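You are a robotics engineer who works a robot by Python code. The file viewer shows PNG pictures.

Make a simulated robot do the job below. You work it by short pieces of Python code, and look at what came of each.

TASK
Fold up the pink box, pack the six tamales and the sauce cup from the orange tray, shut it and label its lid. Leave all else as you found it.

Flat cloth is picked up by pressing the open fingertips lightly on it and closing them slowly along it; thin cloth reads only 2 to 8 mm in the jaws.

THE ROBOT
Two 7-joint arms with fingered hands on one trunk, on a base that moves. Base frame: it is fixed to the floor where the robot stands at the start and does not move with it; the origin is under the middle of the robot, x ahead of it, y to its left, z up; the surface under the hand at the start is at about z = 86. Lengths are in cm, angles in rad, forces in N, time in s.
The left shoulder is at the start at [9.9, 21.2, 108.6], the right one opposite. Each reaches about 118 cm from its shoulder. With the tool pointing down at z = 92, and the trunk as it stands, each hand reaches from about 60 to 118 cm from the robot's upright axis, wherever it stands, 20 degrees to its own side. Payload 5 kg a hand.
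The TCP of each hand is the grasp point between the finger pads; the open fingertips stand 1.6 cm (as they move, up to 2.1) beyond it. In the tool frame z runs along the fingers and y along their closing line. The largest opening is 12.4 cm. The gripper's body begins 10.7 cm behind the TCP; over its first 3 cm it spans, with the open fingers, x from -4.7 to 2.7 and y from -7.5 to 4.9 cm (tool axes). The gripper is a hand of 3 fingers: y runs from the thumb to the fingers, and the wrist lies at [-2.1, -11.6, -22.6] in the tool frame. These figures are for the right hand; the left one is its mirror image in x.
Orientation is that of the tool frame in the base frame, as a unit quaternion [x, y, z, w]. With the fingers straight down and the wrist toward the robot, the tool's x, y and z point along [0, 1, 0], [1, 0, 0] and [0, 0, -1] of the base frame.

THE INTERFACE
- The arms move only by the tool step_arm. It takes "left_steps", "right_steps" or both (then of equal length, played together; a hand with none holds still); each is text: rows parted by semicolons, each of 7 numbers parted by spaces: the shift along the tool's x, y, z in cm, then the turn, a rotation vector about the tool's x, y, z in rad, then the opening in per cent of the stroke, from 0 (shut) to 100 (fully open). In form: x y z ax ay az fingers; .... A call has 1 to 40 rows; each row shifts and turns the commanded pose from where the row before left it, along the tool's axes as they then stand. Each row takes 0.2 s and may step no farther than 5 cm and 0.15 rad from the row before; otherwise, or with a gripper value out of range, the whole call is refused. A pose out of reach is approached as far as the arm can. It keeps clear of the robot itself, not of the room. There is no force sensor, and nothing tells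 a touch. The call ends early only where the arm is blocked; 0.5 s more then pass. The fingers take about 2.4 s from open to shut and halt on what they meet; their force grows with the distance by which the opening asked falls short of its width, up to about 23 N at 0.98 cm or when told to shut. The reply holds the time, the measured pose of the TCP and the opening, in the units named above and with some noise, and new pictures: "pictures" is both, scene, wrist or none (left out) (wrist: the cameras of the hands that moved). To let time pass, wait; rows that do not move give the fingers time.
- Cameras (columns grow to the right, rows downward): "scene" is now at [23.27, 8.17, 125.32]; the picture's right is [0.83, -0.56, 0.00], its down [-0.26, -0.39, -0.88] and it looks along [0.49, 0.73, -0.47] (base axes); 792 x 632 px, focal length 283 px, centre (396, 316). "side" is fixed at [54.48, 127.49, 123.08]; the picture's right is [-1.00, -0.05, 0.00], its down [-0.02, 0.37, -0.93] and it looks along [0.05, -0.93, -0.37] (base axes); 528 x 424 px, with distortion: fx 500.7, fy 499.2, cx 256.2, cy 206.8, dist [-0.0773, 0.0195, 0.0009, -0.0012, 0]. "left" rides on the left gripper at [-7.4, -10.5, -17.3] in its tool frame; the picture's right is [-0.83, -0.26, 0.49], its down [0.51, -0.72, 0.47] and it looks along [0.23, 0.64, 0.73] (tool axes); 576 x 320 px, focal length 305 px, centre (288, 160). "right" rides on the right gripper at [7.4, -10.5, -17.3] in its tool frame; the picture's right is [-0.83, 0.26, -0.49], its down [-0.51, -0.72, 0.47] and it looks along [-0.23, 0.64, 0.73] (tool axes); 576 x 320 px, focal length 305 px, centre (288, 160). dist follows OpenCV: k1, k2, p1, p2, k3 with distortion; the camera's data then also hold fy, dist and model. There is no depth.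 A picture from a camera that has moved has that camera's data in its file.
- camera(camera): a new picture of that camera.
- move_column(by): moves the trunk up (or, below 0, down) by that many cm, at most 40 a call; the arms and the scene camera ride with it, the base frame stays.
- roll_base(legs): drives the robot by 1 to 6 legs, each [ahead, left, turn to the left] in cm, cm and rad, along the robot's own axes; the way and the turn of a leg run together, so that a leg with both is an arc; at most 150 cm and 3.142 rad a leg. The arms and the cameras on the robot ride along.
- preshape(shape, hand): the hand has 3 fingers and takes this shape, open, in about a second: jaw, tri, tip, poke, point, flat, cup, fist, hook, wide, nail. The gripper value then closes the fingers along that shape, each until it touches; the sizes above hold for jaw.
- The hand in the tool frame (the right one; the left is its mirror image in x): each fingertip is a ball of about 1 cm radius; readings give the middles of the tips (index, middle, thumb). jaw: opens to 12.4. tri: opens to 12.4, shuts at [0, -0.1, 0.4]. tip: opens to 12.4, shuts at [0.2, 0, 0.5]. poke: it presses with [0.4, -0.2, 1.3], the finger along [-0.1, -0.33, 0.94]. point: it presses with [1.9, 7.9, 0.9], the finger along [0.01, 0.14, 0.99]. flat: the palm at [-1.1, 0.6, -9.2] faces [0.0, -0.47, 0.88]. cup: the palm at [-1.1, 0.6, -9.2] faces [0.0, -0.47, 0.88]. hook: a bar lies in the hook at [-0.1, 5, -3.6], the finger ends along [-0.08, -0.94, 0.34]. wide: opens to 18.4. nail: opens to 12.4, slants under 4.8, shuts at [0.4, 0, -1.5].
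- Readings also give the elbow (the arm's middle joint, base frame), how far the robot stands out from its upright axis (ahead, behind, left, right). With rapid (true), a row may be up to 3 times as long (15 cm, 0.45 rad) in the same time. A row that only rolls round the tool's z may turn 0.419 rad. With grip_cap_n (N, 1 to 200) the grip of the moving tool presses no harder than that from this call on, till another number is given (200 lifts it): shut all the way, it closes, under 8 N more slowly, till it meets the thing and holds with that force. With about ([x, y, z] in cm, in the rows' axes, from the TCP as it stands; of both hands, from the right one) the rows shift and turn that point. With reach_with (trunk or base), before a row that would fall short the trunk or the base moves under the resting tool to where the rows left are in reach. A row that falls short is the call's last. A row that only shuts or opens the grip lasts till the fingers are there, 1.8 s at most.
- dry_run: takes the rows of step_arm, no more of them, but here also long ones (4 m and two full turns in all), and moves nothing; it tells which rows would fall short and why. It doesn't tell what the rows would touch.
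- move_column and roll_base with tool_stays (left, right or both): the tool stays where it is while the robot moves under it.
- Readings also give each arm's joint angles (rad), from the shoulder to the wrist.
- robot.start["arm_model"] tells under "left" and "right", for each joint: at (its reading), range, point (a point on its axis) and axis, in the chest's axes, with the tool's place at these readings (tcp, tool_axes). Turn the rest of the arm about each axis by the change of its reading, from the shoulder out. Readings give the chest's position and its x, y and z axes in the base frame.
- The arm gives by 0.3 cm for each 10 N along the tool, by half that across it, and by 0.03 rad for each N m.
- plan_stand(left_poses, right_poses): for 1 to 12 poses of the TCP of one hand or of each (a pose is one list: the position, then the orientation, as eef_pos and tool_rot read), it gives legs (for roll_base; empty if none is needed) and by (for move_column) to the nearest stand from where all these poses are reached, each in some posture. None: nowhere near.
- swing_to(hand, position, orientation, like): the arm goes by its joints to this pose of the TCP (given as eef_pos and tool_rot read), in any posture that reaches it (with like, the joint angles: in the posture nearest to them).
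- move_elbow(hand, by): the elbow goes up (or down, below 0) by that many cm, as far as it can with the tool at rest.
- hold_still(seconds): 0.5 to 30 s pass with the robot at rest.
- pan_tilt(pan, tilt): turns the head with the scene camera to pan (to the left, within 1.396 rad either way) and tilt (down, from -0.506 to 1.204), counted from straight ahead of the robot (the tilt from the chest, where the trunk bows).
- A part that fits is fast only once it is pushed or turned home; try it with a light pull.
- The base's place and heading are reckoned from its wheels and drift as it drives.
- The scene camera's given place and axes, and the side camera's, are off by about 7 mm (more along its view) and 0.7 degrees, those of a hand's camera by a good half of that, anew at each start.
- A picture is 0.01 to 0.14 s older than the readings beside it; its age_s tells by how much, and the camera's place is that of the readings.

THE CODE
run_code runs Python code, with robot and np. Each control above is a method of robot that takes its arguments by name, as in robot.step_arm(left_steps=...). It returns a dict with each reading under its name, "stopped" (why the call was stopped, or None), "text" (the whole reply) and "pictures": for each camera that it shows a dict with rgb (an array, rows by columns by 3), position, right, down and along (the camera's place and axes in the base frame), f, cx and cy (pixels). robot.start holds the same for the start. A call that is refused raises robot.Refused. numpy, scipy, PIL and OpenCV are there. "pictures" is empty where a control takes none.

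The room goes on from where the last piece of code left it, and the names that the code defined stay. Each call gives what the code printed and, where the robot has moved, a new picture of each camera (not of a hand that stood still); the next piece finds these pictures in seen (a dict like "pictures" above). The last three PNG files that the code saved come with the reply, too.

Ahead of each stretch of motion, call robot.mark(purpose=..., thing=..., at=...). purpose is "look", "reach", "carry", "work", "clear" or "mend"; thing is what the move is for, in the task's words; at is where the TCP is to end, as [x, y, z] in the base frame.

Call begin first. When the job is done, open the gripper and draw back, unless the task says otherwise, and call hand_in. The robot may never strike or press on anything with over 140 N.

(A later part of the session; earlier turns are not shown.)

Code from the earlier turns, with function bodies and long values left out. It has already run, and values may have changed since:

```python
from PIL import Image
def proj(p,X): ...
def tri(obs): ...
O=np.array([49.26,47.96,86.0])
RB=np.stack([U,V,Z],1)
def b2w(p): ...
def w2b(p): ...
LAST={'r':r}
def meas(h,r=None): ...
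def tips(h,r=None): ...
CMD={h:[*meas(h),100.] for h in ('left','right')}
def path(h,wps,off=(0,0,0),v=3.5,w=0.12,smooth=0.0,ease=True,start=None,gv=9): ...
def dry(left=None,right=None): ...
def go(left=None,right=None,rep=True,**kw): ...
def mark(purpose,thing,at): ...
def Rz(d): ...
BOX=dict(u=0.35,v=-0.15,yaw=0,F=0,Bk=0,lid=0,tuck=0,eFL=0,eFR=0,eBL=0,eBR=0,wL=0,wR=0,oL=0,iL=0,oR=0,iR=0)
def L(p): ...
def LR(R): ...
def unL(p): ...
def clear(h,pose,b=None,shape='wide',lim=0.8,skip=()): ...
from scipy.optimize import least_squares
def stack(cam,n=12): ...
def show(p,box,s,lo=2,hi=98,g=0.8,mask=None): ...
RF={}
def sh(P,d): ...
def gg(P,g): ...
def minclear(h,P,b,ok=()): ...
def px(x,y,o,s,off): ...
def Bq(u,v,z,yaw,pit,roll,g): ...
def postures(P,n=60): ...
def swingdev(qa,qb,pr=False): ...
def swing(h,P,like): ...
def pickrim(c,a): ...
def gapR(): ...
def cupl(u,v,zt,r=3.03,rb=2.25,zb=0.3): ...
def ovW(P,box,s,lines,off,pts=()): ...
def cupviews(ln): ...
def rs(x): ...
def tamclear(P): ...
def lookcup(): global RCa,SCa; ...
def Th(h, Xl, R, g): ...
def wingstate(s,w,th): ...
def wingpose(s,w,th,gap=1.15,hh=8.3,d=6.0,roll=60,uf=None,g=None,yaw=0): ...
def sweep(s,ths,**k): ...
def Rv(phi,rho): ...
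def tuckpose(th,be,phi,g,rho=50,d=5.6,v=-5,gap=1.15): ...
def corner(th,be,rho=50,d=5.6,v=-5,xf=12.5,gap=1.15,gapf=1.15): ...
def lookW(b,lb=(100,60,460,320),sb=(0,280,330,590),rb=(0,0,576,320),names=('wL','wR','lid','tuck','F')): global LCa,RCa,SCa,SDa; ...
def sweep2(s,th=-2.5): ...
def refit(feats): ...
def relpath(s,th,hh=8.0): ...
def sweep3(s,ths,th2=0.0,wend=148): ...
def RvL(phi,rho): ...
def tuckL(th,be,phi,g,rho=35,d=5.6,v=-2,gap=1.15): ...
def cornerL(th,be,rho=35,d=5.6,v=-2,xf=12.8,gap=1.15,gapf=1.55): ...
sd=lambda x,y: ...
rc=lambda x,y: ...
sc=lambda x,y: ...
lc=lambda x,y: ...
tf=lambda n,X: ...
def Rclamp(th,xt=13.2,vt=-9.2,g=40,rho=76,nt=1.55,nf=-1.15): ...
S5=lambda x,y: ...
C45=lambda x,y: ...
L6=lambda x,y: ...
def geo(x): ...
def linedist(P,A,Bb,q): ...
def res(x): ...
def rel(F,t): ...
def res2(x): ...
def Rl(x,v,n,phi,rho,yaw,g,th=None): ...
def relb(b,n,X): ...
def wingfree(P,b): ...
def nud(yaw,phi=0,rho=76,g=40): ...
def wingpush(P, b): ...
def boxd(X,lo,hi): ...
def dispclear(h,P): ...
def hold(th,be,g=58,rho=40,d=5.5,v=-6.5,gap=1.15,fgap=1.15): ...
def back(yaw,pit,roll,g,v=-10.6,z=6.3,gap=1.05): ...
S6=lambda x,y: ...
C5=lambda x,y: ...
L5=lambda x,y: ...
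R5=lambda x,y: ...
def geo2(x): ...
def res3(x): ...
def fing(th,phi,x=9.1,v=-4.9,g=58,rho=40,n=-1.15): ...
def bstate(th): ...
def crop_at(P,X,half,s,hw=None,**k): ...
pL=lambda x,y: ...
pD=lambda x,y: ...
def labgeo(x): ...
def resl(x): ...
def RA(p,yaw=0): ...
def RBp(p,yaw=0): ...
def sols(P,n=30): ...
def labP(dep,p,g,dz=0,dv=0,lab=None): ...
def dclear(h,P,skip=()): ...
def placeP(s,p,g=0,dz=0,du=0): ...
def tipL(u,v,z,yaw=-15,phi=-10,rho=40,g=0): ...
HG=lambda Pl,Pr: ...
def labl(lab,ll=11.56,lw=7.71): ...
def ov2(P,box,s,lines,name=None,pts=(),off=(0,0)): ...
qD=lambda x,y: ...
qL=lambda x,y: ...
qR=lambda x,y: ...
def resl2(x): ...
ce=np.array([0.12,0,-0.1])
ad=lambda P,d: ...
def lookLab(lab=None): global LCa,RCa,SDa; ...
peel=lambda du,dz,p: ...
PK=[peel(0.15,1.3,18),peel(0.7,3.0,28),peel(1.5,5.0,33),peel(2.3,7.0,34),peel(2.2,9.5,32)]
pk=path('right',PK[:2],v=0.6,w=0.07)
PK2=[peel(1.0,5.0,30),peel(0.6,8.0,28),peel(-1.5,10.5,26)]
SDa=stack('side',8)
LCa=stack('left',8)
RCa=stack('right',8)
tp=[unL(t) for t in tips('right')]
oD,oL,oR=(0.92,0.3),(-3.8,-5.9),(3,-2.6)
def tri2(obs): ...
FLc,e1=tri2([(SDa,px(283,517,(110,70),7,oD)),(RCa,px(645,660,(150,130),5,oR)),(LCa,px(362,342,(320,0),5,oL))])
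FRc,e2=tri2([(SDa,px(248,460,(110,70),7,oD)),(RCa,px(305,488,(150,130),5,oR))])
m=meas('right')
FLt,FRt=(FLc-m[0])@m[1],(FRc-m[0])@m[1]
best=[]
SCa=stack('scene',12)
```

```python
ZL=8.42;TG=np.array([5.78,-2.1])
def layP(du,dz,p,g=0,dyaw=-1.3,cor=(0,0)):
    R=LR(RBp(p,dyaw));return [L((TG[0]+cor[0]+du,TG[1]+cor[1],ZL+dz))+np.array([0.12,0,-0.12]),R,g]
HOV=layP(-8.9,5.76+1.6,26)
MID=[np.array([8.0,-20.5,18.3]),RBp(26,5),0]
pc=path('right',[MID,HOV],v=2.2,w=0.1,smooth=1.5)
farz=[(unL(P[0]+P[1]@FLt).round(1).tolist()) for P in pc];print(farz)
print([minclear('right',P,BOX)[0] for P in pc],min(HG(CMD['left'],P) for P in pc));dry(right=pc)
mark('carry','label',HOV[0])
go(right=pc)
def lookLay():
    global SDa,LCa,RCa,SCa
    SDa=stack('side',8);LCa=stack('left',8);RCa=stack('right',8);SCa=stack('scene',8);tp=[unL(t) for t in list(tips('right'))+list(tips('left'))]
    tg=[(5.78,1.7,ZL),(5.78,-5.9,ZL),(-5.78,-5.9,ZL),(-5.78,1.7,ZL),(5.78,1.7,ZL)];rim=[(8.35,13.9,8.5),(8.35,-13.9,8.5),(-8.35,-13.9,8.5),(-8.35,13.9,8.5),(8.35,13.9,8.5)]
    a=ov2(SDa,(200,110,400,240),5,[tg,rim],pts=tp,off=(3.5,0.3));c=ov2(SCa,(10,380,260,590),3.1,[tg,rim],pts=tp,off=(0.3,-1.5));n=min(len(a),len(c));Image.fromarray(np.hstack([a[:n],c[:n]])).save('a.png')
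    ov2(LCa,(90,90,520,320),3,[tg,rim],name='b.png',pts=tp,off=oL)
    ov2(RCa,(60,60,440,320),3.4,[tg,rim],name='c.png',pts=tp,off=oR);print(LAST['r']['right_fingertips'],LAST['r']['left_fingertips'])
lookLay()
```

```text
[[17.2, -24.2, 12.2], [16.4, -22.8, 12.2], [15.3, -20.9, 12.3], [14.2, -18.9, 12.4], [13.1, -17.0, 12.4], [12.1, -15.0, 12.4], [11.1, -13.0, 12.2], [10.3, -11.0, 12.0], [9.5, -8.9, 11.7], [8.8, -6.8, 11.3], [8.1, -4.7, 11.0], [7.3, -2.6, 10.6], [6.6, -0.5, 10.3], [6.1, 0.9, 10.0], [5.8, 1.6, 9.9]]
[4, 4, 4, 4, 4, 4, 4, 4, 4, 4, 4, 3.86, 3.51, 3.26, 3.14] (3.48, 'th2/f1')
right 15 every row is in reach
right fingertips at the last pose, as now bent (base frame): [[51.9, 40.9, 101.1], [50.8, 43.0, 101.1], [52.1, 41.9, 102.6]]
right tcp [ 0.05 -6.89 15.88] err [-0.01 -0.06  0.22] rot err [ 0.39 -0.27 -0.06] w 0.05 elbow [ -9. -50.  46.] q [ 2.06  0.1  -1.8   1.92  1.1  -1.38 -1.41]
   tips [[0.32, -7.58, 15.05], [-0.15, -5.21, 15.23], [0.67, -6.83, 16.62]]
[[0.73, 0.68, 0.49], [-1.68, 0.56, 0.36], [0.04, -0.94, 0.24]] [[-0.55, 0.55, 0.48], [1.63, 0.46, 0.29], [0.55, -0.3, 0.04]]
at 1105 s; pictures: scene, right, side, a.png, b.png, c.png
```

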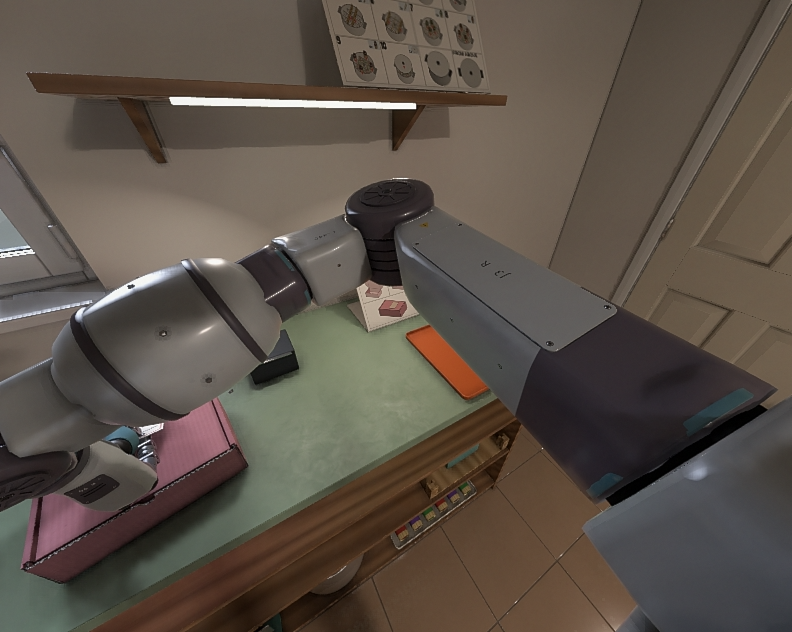

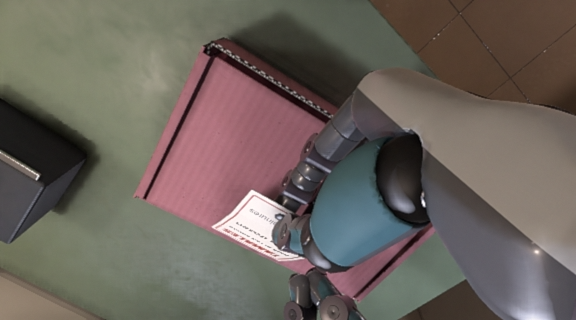

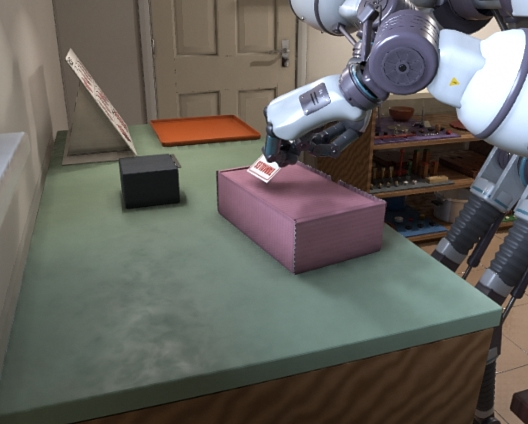

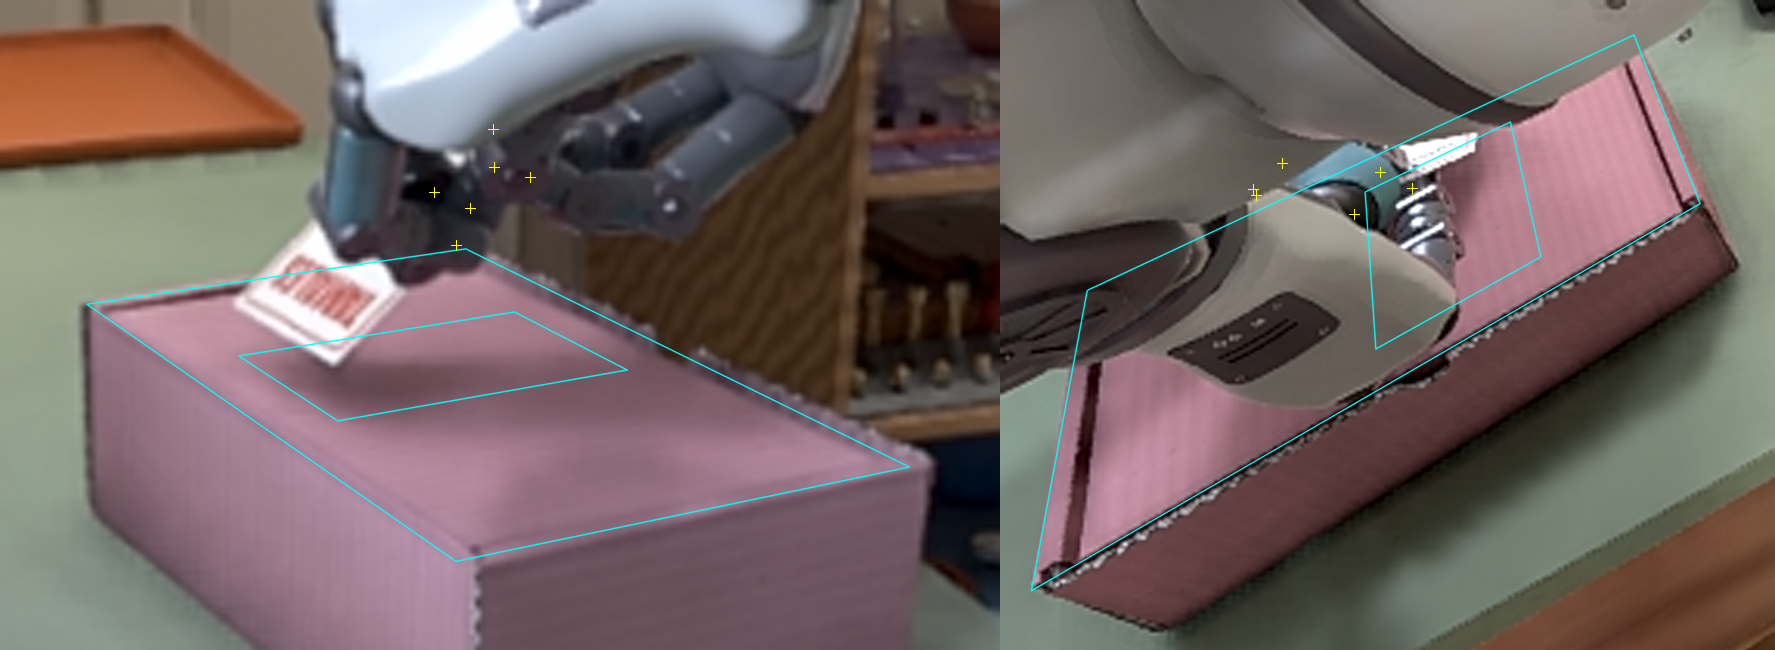

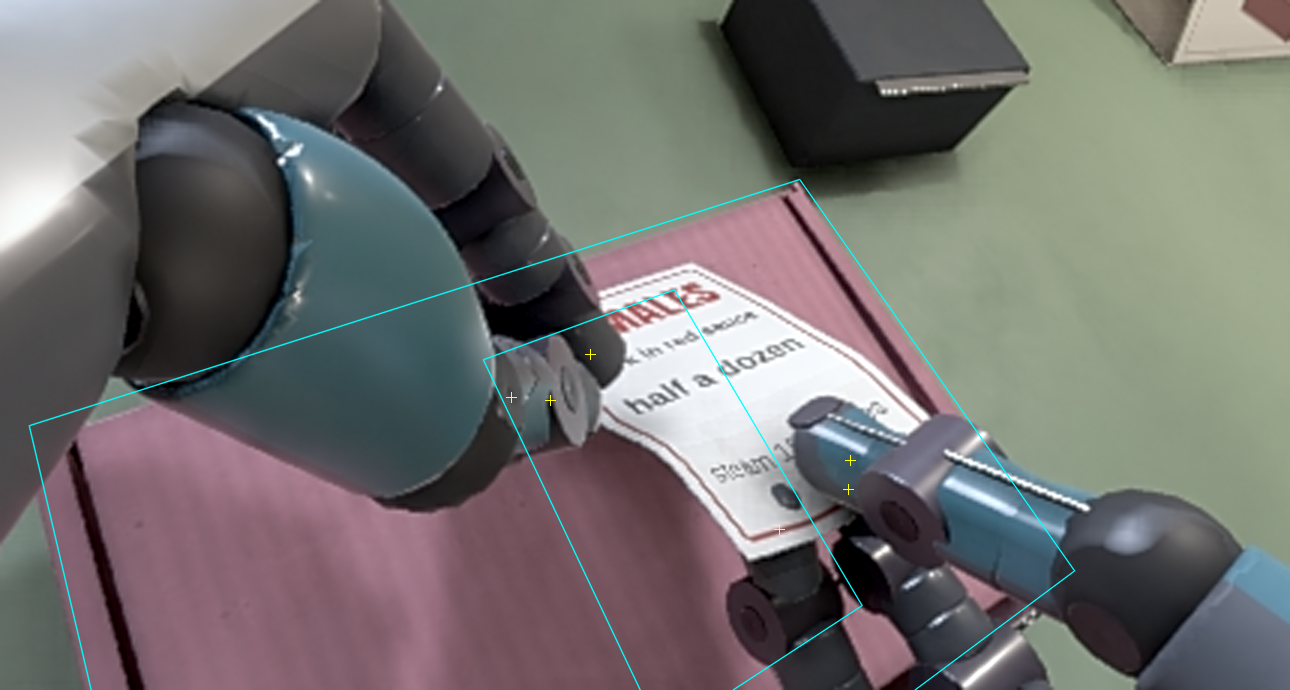

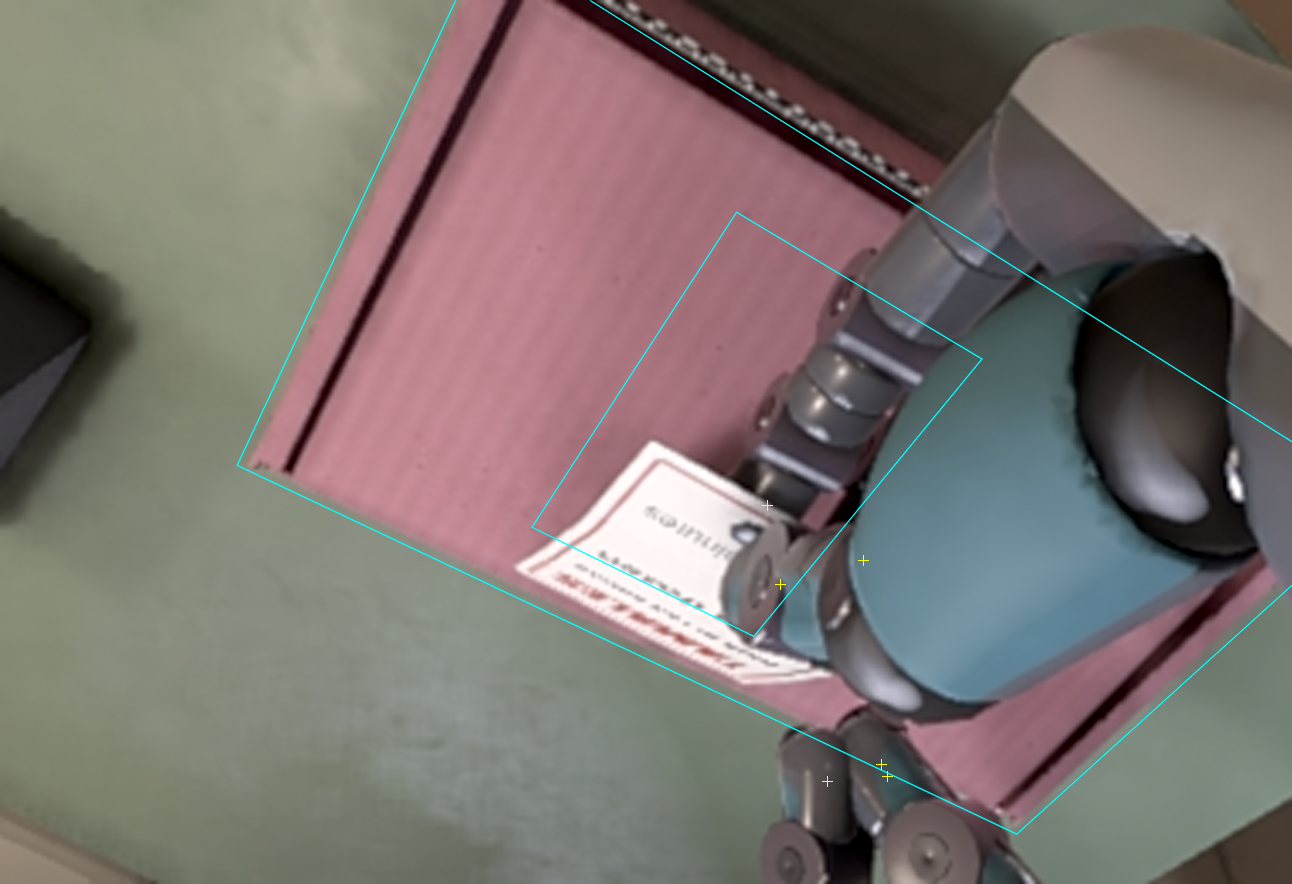

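```python
fR=lambda x,y:np.array(px(x,y,(60,60),3.4,oR));fL=lambda x,y:np.array(px(x,y,(90,90),3,oL));fD=lambda x,y:np.array(px(x,y,(200,110),5,(3.5,0.3)))
def resh(x):
    u,v,yaw,wt=x[:4];Q=Rz(yaw);o=np.array([u,v,0]);B=lambda *p:o+Q@np.array(p,float);A1,A2=B(*x[4:7]),B(*x[7:10]);r=[]
    for P,of,f,ob,w in ((RCa,x[10:12],fR,[(B(8.35,-13.85,wt),(250,467)),(B(8.35,13.85,wt),(1010,826)),(A1,(515,569)),(A2,(745,684))],1),
        (LCa,x[12:14],fL,[(B(8.35,-13.85,wt),(797,183)),(B(8.35,13.85,wt),(33,447)),(A1,(694,263))],0.7),
        (SDa,x[14:16],fD,[(B(8.35,-13.85,wt),(80,305)),(B(8.35,13.85,wt),(477,553)),(B(-8.45,13.85,wt),(935,458)),(B(8.35,-13.85,0),(90,515)),(A1,(232,302)),(A2,(333,368))],1)):
        for X,q in ob: r+=list(w*(proj(P,b2w(X))+of-f(*q)))
    r+=list(proj(RCa,b2w(B(-8.4,-13.85,wt)))+x[10:12]+np.array(oR)-np.array([203.5,46.5]))
    return np.r_[r,0.4*x[10:12],0.2*x[12:16],3*(wt-8.4)]
s=least_squares(resh,[2.6,-4.17,11,8.4,5.8,-5.9,10,5.8,1.7,10]+[0]*6);print(s.x.round(2));print(s.fun.round(1))
```

```text
[ 2.73 -3.63 11.99  8.21  5.98 -6.07  9.93  6.19  1.63  9.96 -3.27 -2.62  7.5   1.91  1.11 -3.15]
[-0.4  1.7  2.2 -0.7 -0.5  0.5 -0.2  0.1  0.7  0.2 -1.2 -0.7  0.1  0.4  1.6 -0.6 -1.   1.7 -2.5  0.8  0.9 -2.5  0.7  0.6  0.3  0.1 -0.6 -1.1 -1.3 -1.   1.5
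  0.4  0.2 -0.6 -0.6]
at 1105 s; pictures: none, as the robot has not moved
```

```python
ZL=8.32;kw=dict(dyaw=-0.3,cor=(-0.2,-0.1))
LAY=[layP(-8.9,5.7,26,**kw),layP(-9.65,4.4,28,**kw),layP(-10.15,3.3,30,**kw)]
print([clear('right',P,BOX,shape='jaw',lim=1.5) for P in LAY])
ftL=np.array(LAST['r']['left_fingertips'])
def tipL2(u,v,z,yaw=-15,phi=-10,rho=45,g=0):
    R=LR(Rz(yaw)@RvL(phi,rho));return [L((u,v,z))-R@ftL[1],R,g]
LH=tipL2(4.2,-1.4,12.3);print([unL(t).round(1) for t in LH[0]+ftL@LH[1].T])
pr=path('right',LAY,v=0.7,w=0.05,smooth=0.5)
pl3=path('left',[tipL2(3.8,0.5,14.0),LH],v=1.3,smooth=0.5)
pl3=[CMD['left']]*max(0,len(pr)+1-len(pl3))+pl3
print(len(pr),len(pl3),[HG(P,pr[min(i,len(pr)-1)])[0] for i,P in enumerate(pl3)])
mark('carry','label',LAY[-1][0])
go(left=pl3,right=pr)
lookLay()
```

```text
[{'f0-lid': 1.4, 'f1-lid': 1.4}, {'f0-F': 0.52, 'f0-lid': 0.58, 'f0-tuck': 0.67, 'f1-F': 0.55, 'f1-lid': 0.58, 'f1-tuck': 0.66}, {'f0-F': -0.2, 'f0-lid': -0.2, 'f0-tuck': -0.1, 'f1-F': -0.13, 'f1-lid': -0.2, 'f1-tuck': -0.1}]
[array([ 4.1, -3.1, 13.7]), array([ 4.2, -1.4, 12.3]), array([ 3.5, -1.8, 13.4])]
9 10 [3.57, 3.77, 4.11, 4.13, 4.03, 4.01, 4.2, 4.06, 3.98, 3.92]
left tcp [ 6.58 -5.73 13.78] err [-0.13 -0.06  0.06] rot err [-0.1  -0.29 -0.1 ] w 0.02 elbow [-39.  31.  18.] q [ 0.9   0.93 -0.41  1.88  1.4  -1.09  0.76]
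   tips [[7.08, -6.5, 13.74], [6.87, -4.8, 12.36], [6.24, -5.34, 13.42]]
right tcp [-1.33 -7.11 11.64] err [0.02 0.09 0.14] rot err [ 0.07 -0.51 -0.11] w 0.05 elbow [ -9. -50.  44.] q [ 2.01  0.1  -1.82  1.91  1.11 -1.36 -1.43]
   tips [[-1.1, -7.82, 10.81], [-1.6, -5.46, 10.97], [-0.66, -7.03, 12.34]]
[[0.73, 0.68, 0.49], [-1.68, 0.56, 0.36], [0.04, -0.94, 0.24]] [[-0.55, 0.55, 0.48], [1.63, 0.46, 0.29], [0.55, -0.3, 0.04]]
at 1107 s; pictures: scene, right, left, side, a.png, b.png, c.png
```

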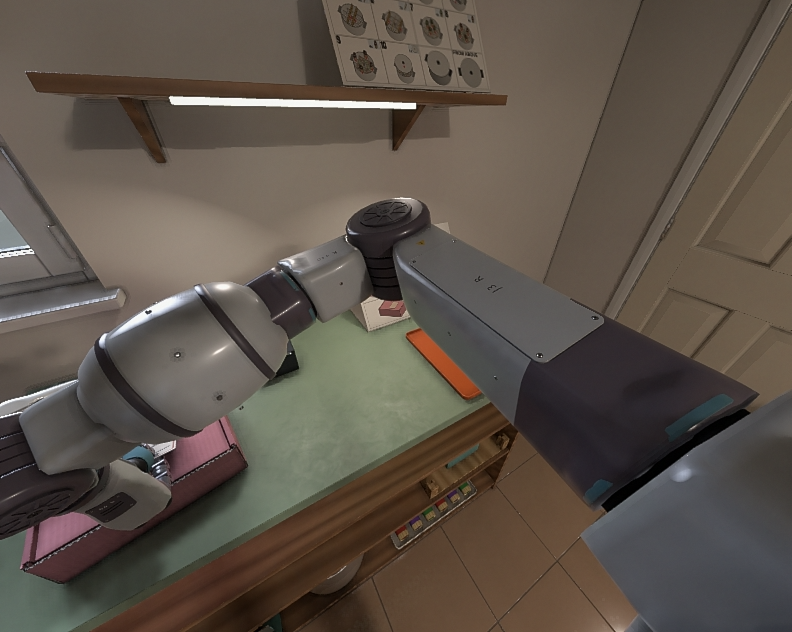

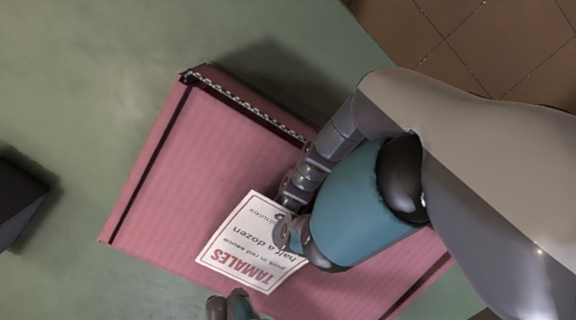

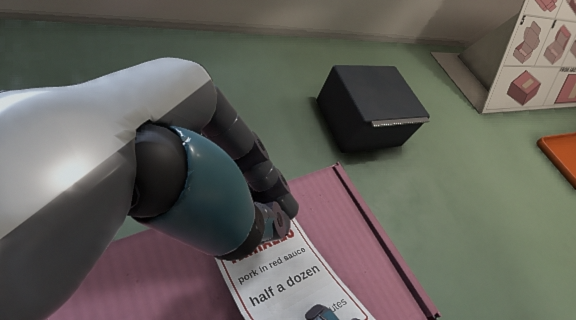

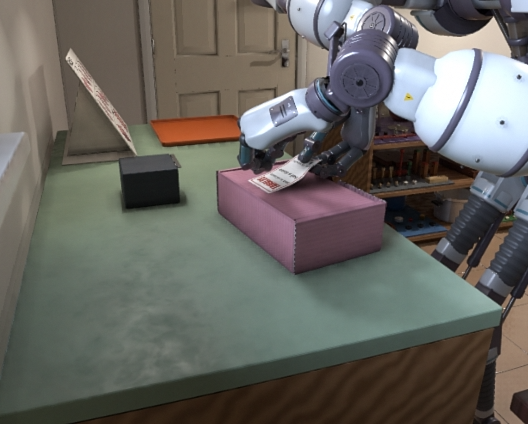

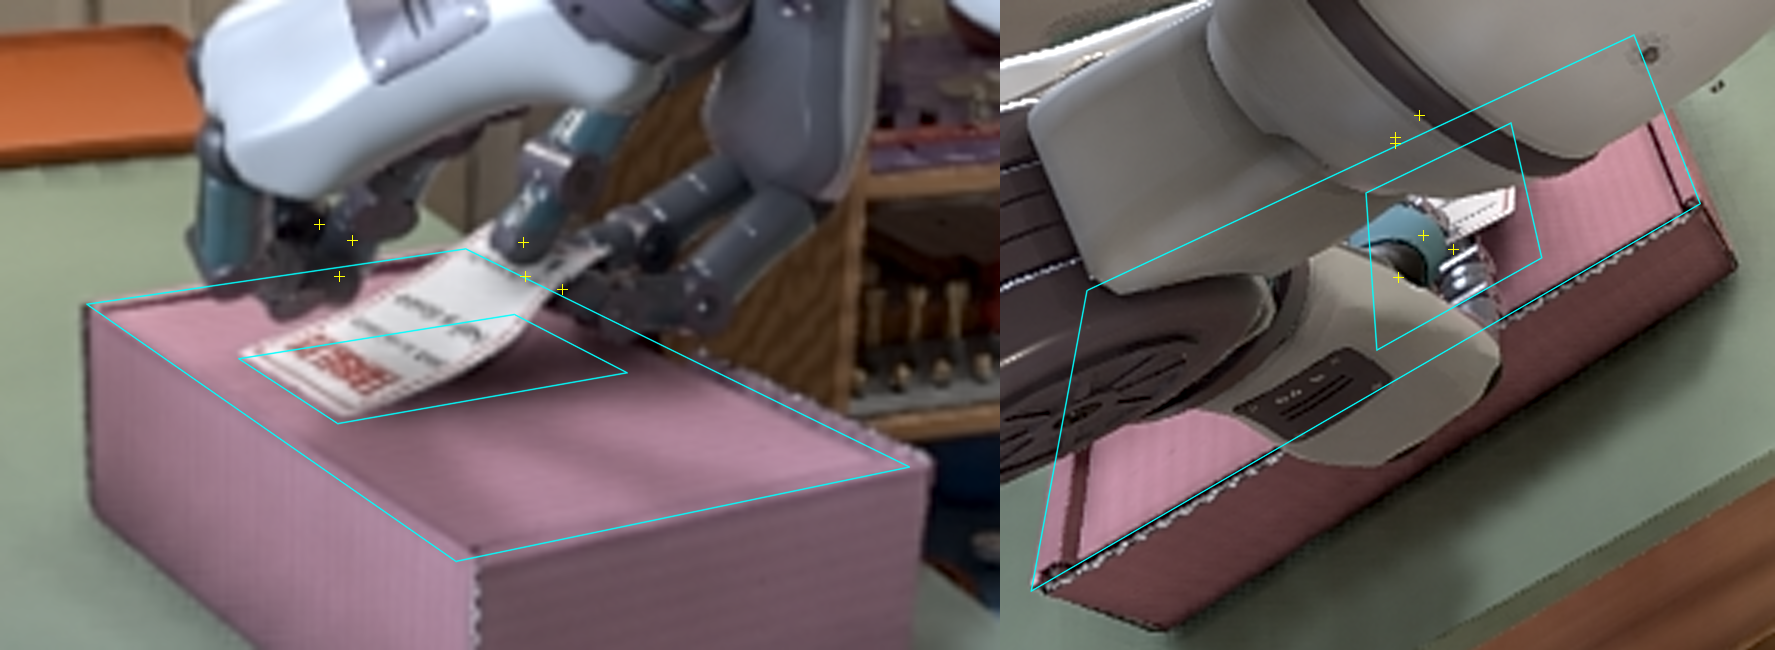

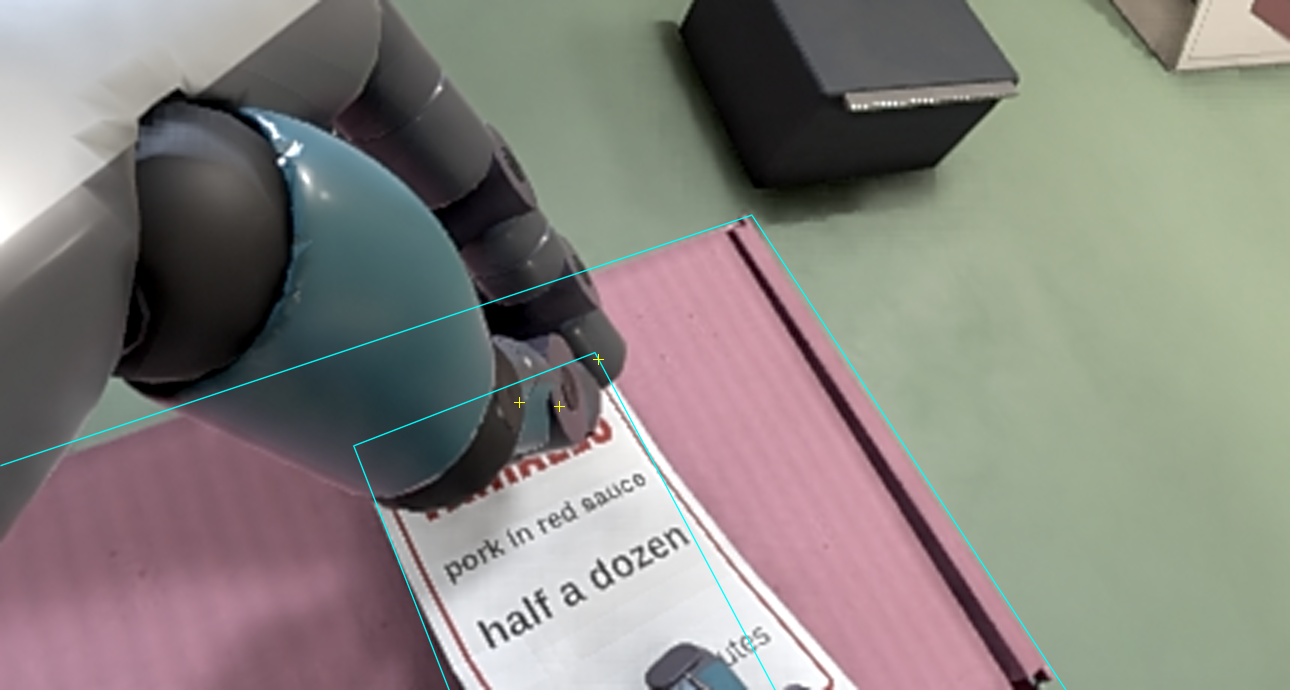

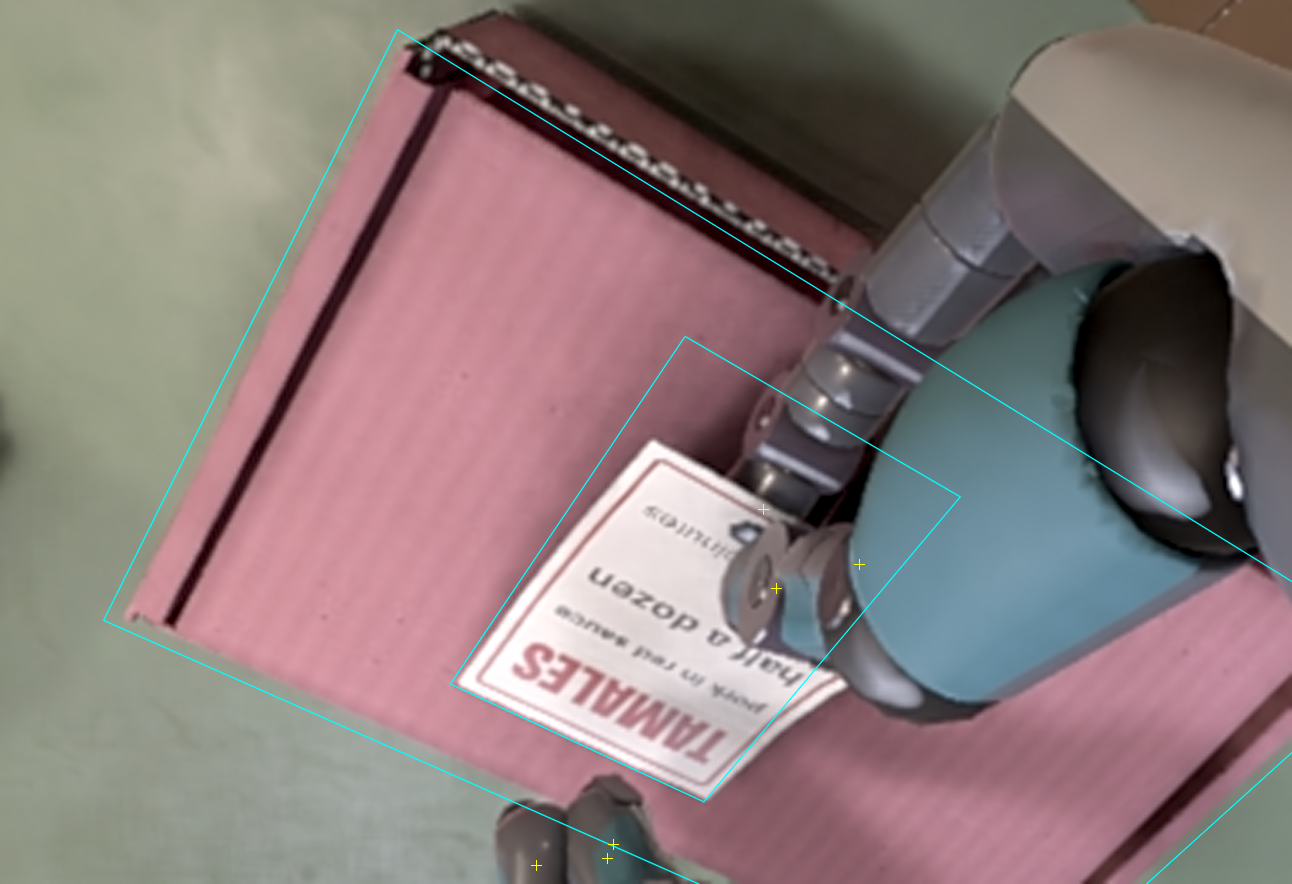

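```python
PIN=tipL2(4.3,-2.0,9.12)
print(clear('left',PIN,BOX,shape='jaw',lim=1.5),HG(PIN,CMD['right']))
mark('work','label, pressing its far end on the lid',PIN[0])
go(left=path('left',[tipL2(4.3,-2.0,10.4),PIN],v=0.7,smooth=0.3))
print([unL(t).round(2) for t in tips('left')])
lookLay()
```

```text
{'f0-lid': 1.0, 'f1-Bk': 0.63, 'f1-lid': -0.65, 'th2-lid': 0.86} (3.3, 'th1/th2')
left tcp [ 7.   -6.37 10.98] err [ 0.08 -0.13  0.44] rot err [-0.3  -0.47 -0.18] w 0.02 elbow [-39.  30.  17.] q [ 0.87  0.9  -0.43  1.86  1.38 -1.06  0.73]
   tips [[7.46, -7.07, 10.9], [7.24, -5.5, 9.58], [6.67, -6.2, 10.63]]
[array([ 4.21, -3.78, 10.9 ]), array([ 4.3 , -2.19,  9.58]), array([ 3.61, -2.77, 10.63])]
[[0.73, 0.68, 0.49], [-1.68, 0.56, 0.36], [0.04, -0.94, 0.24]] [[-0.47, 0.51, 0.47], [1.58, 0.4, 0.32], [0.39, -0.28, 0.18]]
at 1109 s; pictures: scene, left, side, a.png, b.png, c.png
```

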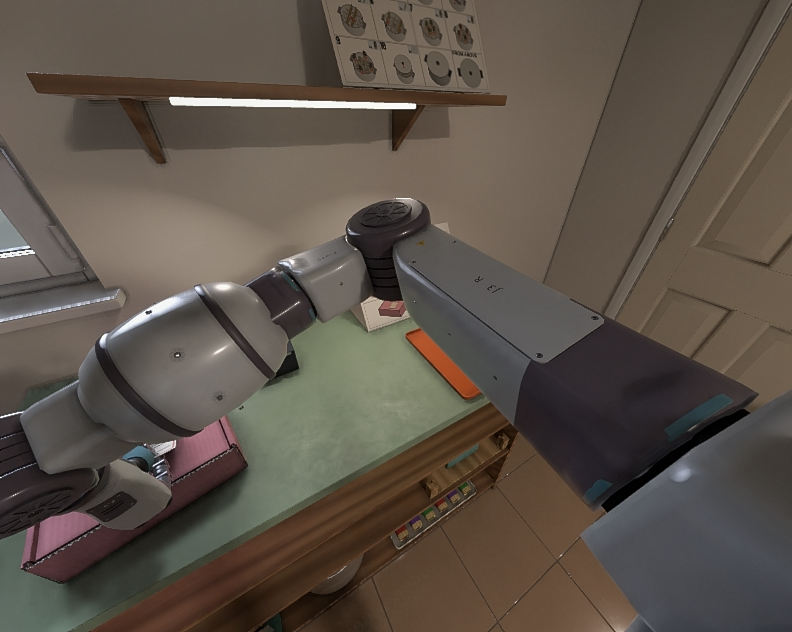

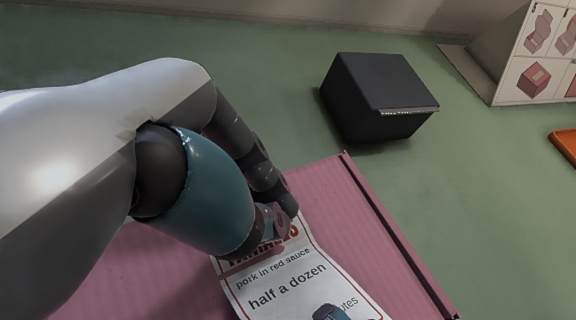

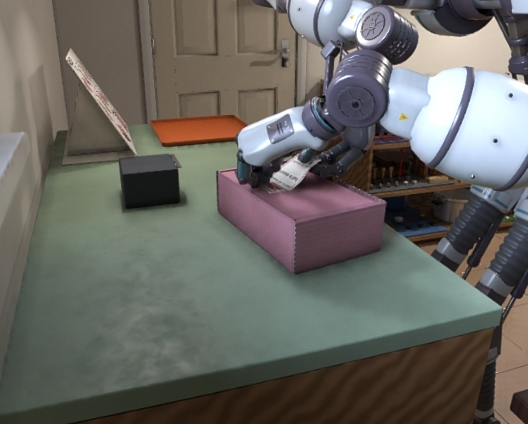

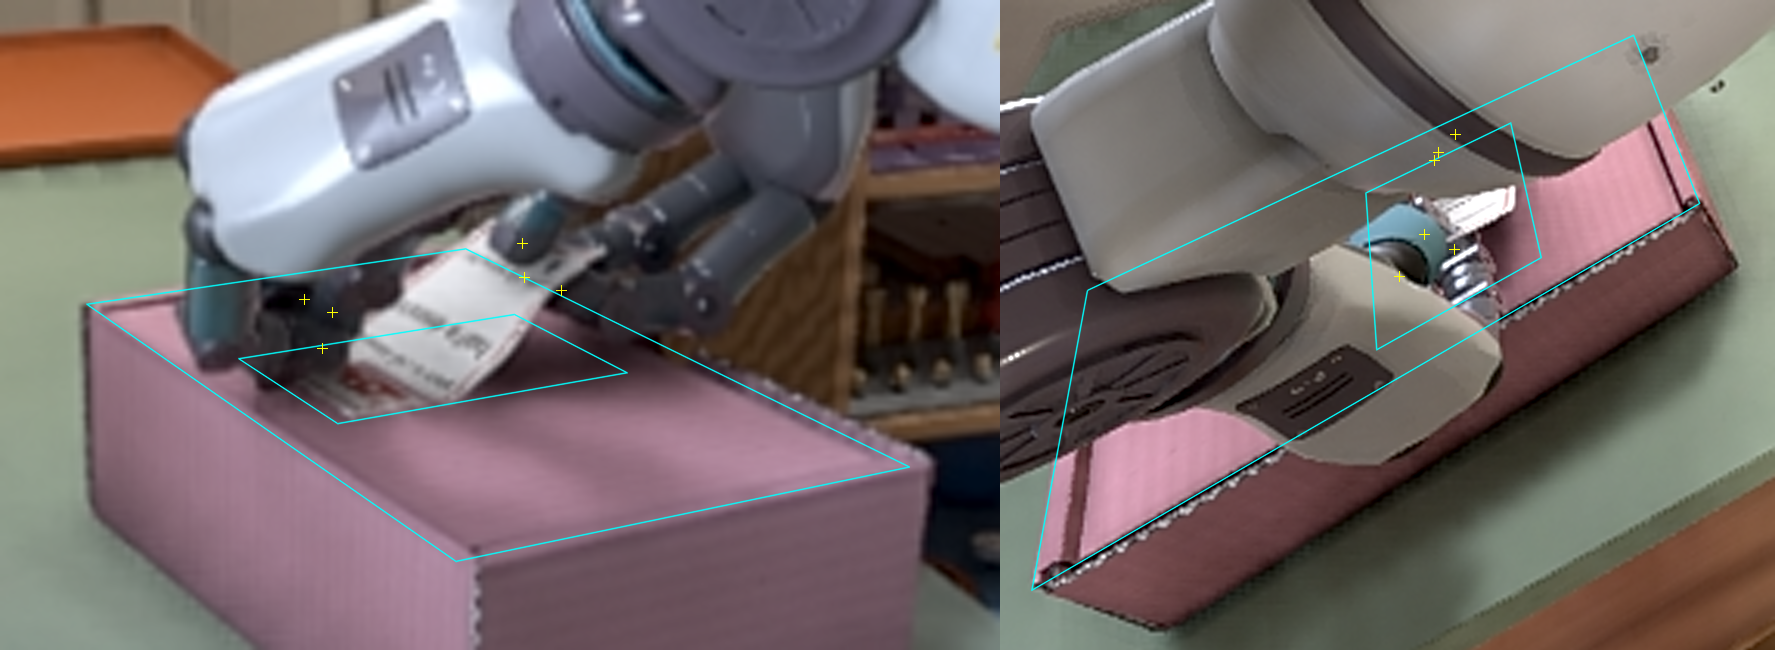

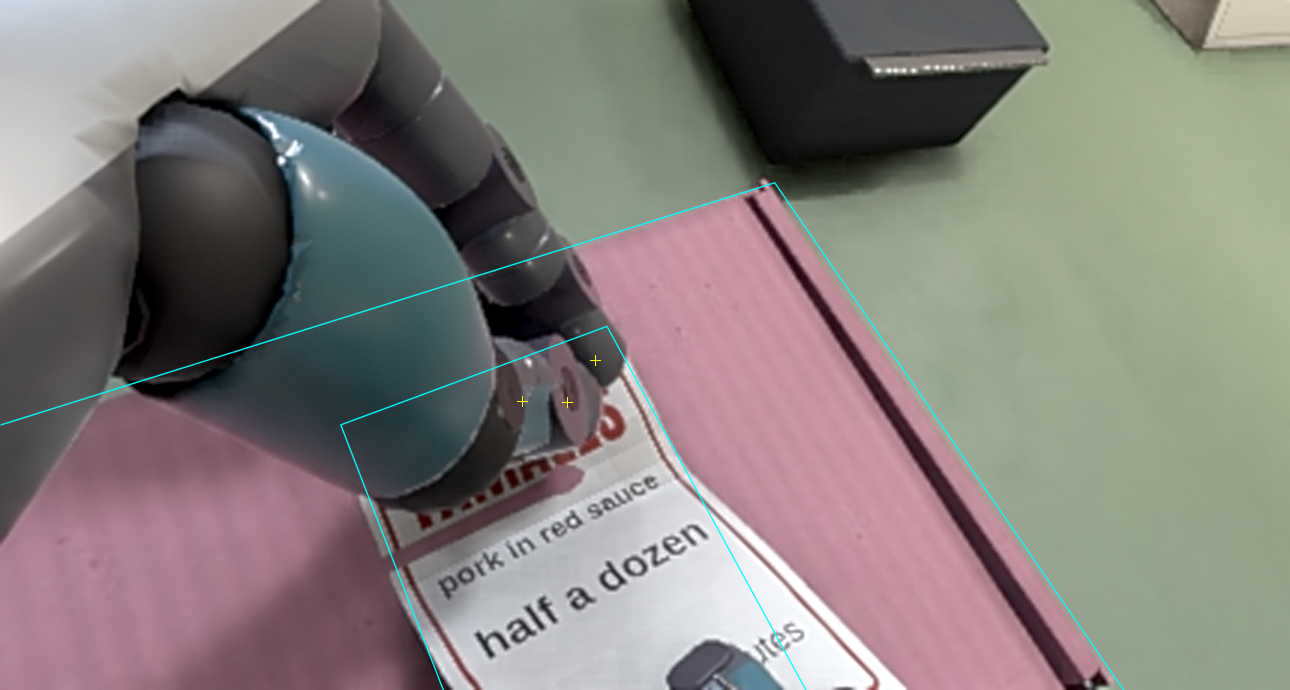

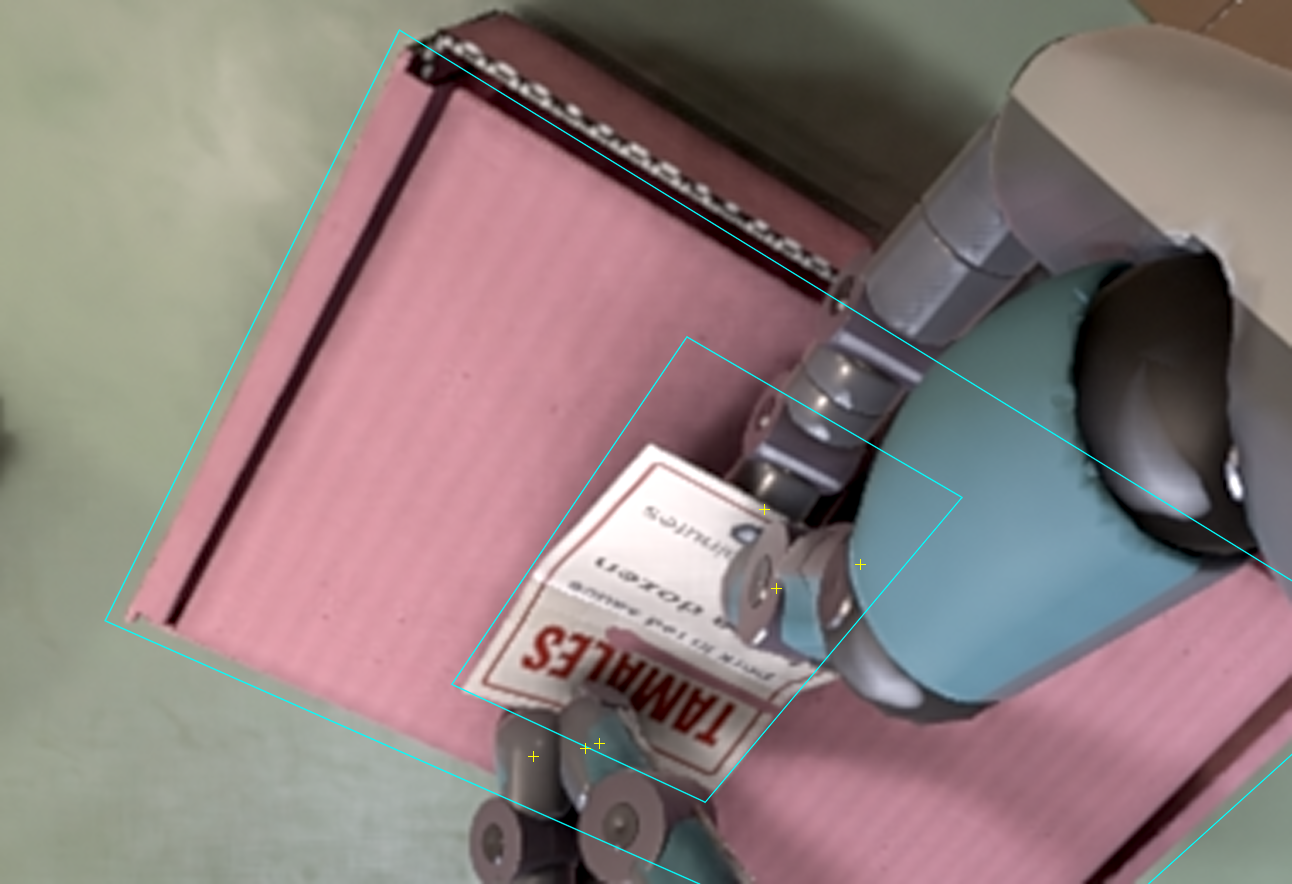

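```python
P0=CMD['right']
RO=[gg(sh(P0,(0,0,0.55)),8),gg(sh(P0,(-0.6,0,1.0)),13),gg(sh(P0,(-4.6,0,1.1)),14),gg(sh(P0,(-7.5,-2.5,3.0)),22)]
pr=path('right',RO,v=0.9,gv=5,smooth=0.3)
print([minclear('right',P,BOX)[0] for P in pr]);dry(right=pr)
mark('clear','label',RO[-1][0])
go(right=pr,grip_cap_n=200)
lookLay()
```

```text
[-0.15, -0.05, 0.22, 0.57, 0.82, 1.05, 1.25, 1.53, 2.07, 2.7, 3.36, 4, 4, 4]
right 14 every row is in reach
right fingertips at the last pose, as now bent (base frame): [[45.4, 34.2, 99.9], [44.2, 36.3, 99.9], [45.6, 35.2, 101.3]]
right tcp [ -8.38 -10.92  14.66] err [-0.15  0.16  0.16] rot err [ 0.14 -0.44 -0.06] w 2.85 elbow [ -9. -52.  46.] q [ 2.05  0.15 -1.8   2.12  1.13 -1.44 -1.29]
   tips [[-8.94, -11.97, 12.27], [-9.43, -9.5, 12.55], [-7.01, -10.67, 16.66]]
[[0.93, 2.45, 0.53], [-1.59, 2.22, 0.37], [0.0, -2.43, 0.23]] [[-0.47, 0.51, 0.47], [1.58, 0.4, 0.32], [0.39, -0.28, 0.18]]
at 1112 s; pictures: scene, right, side, a.png, b.png, c.png
```

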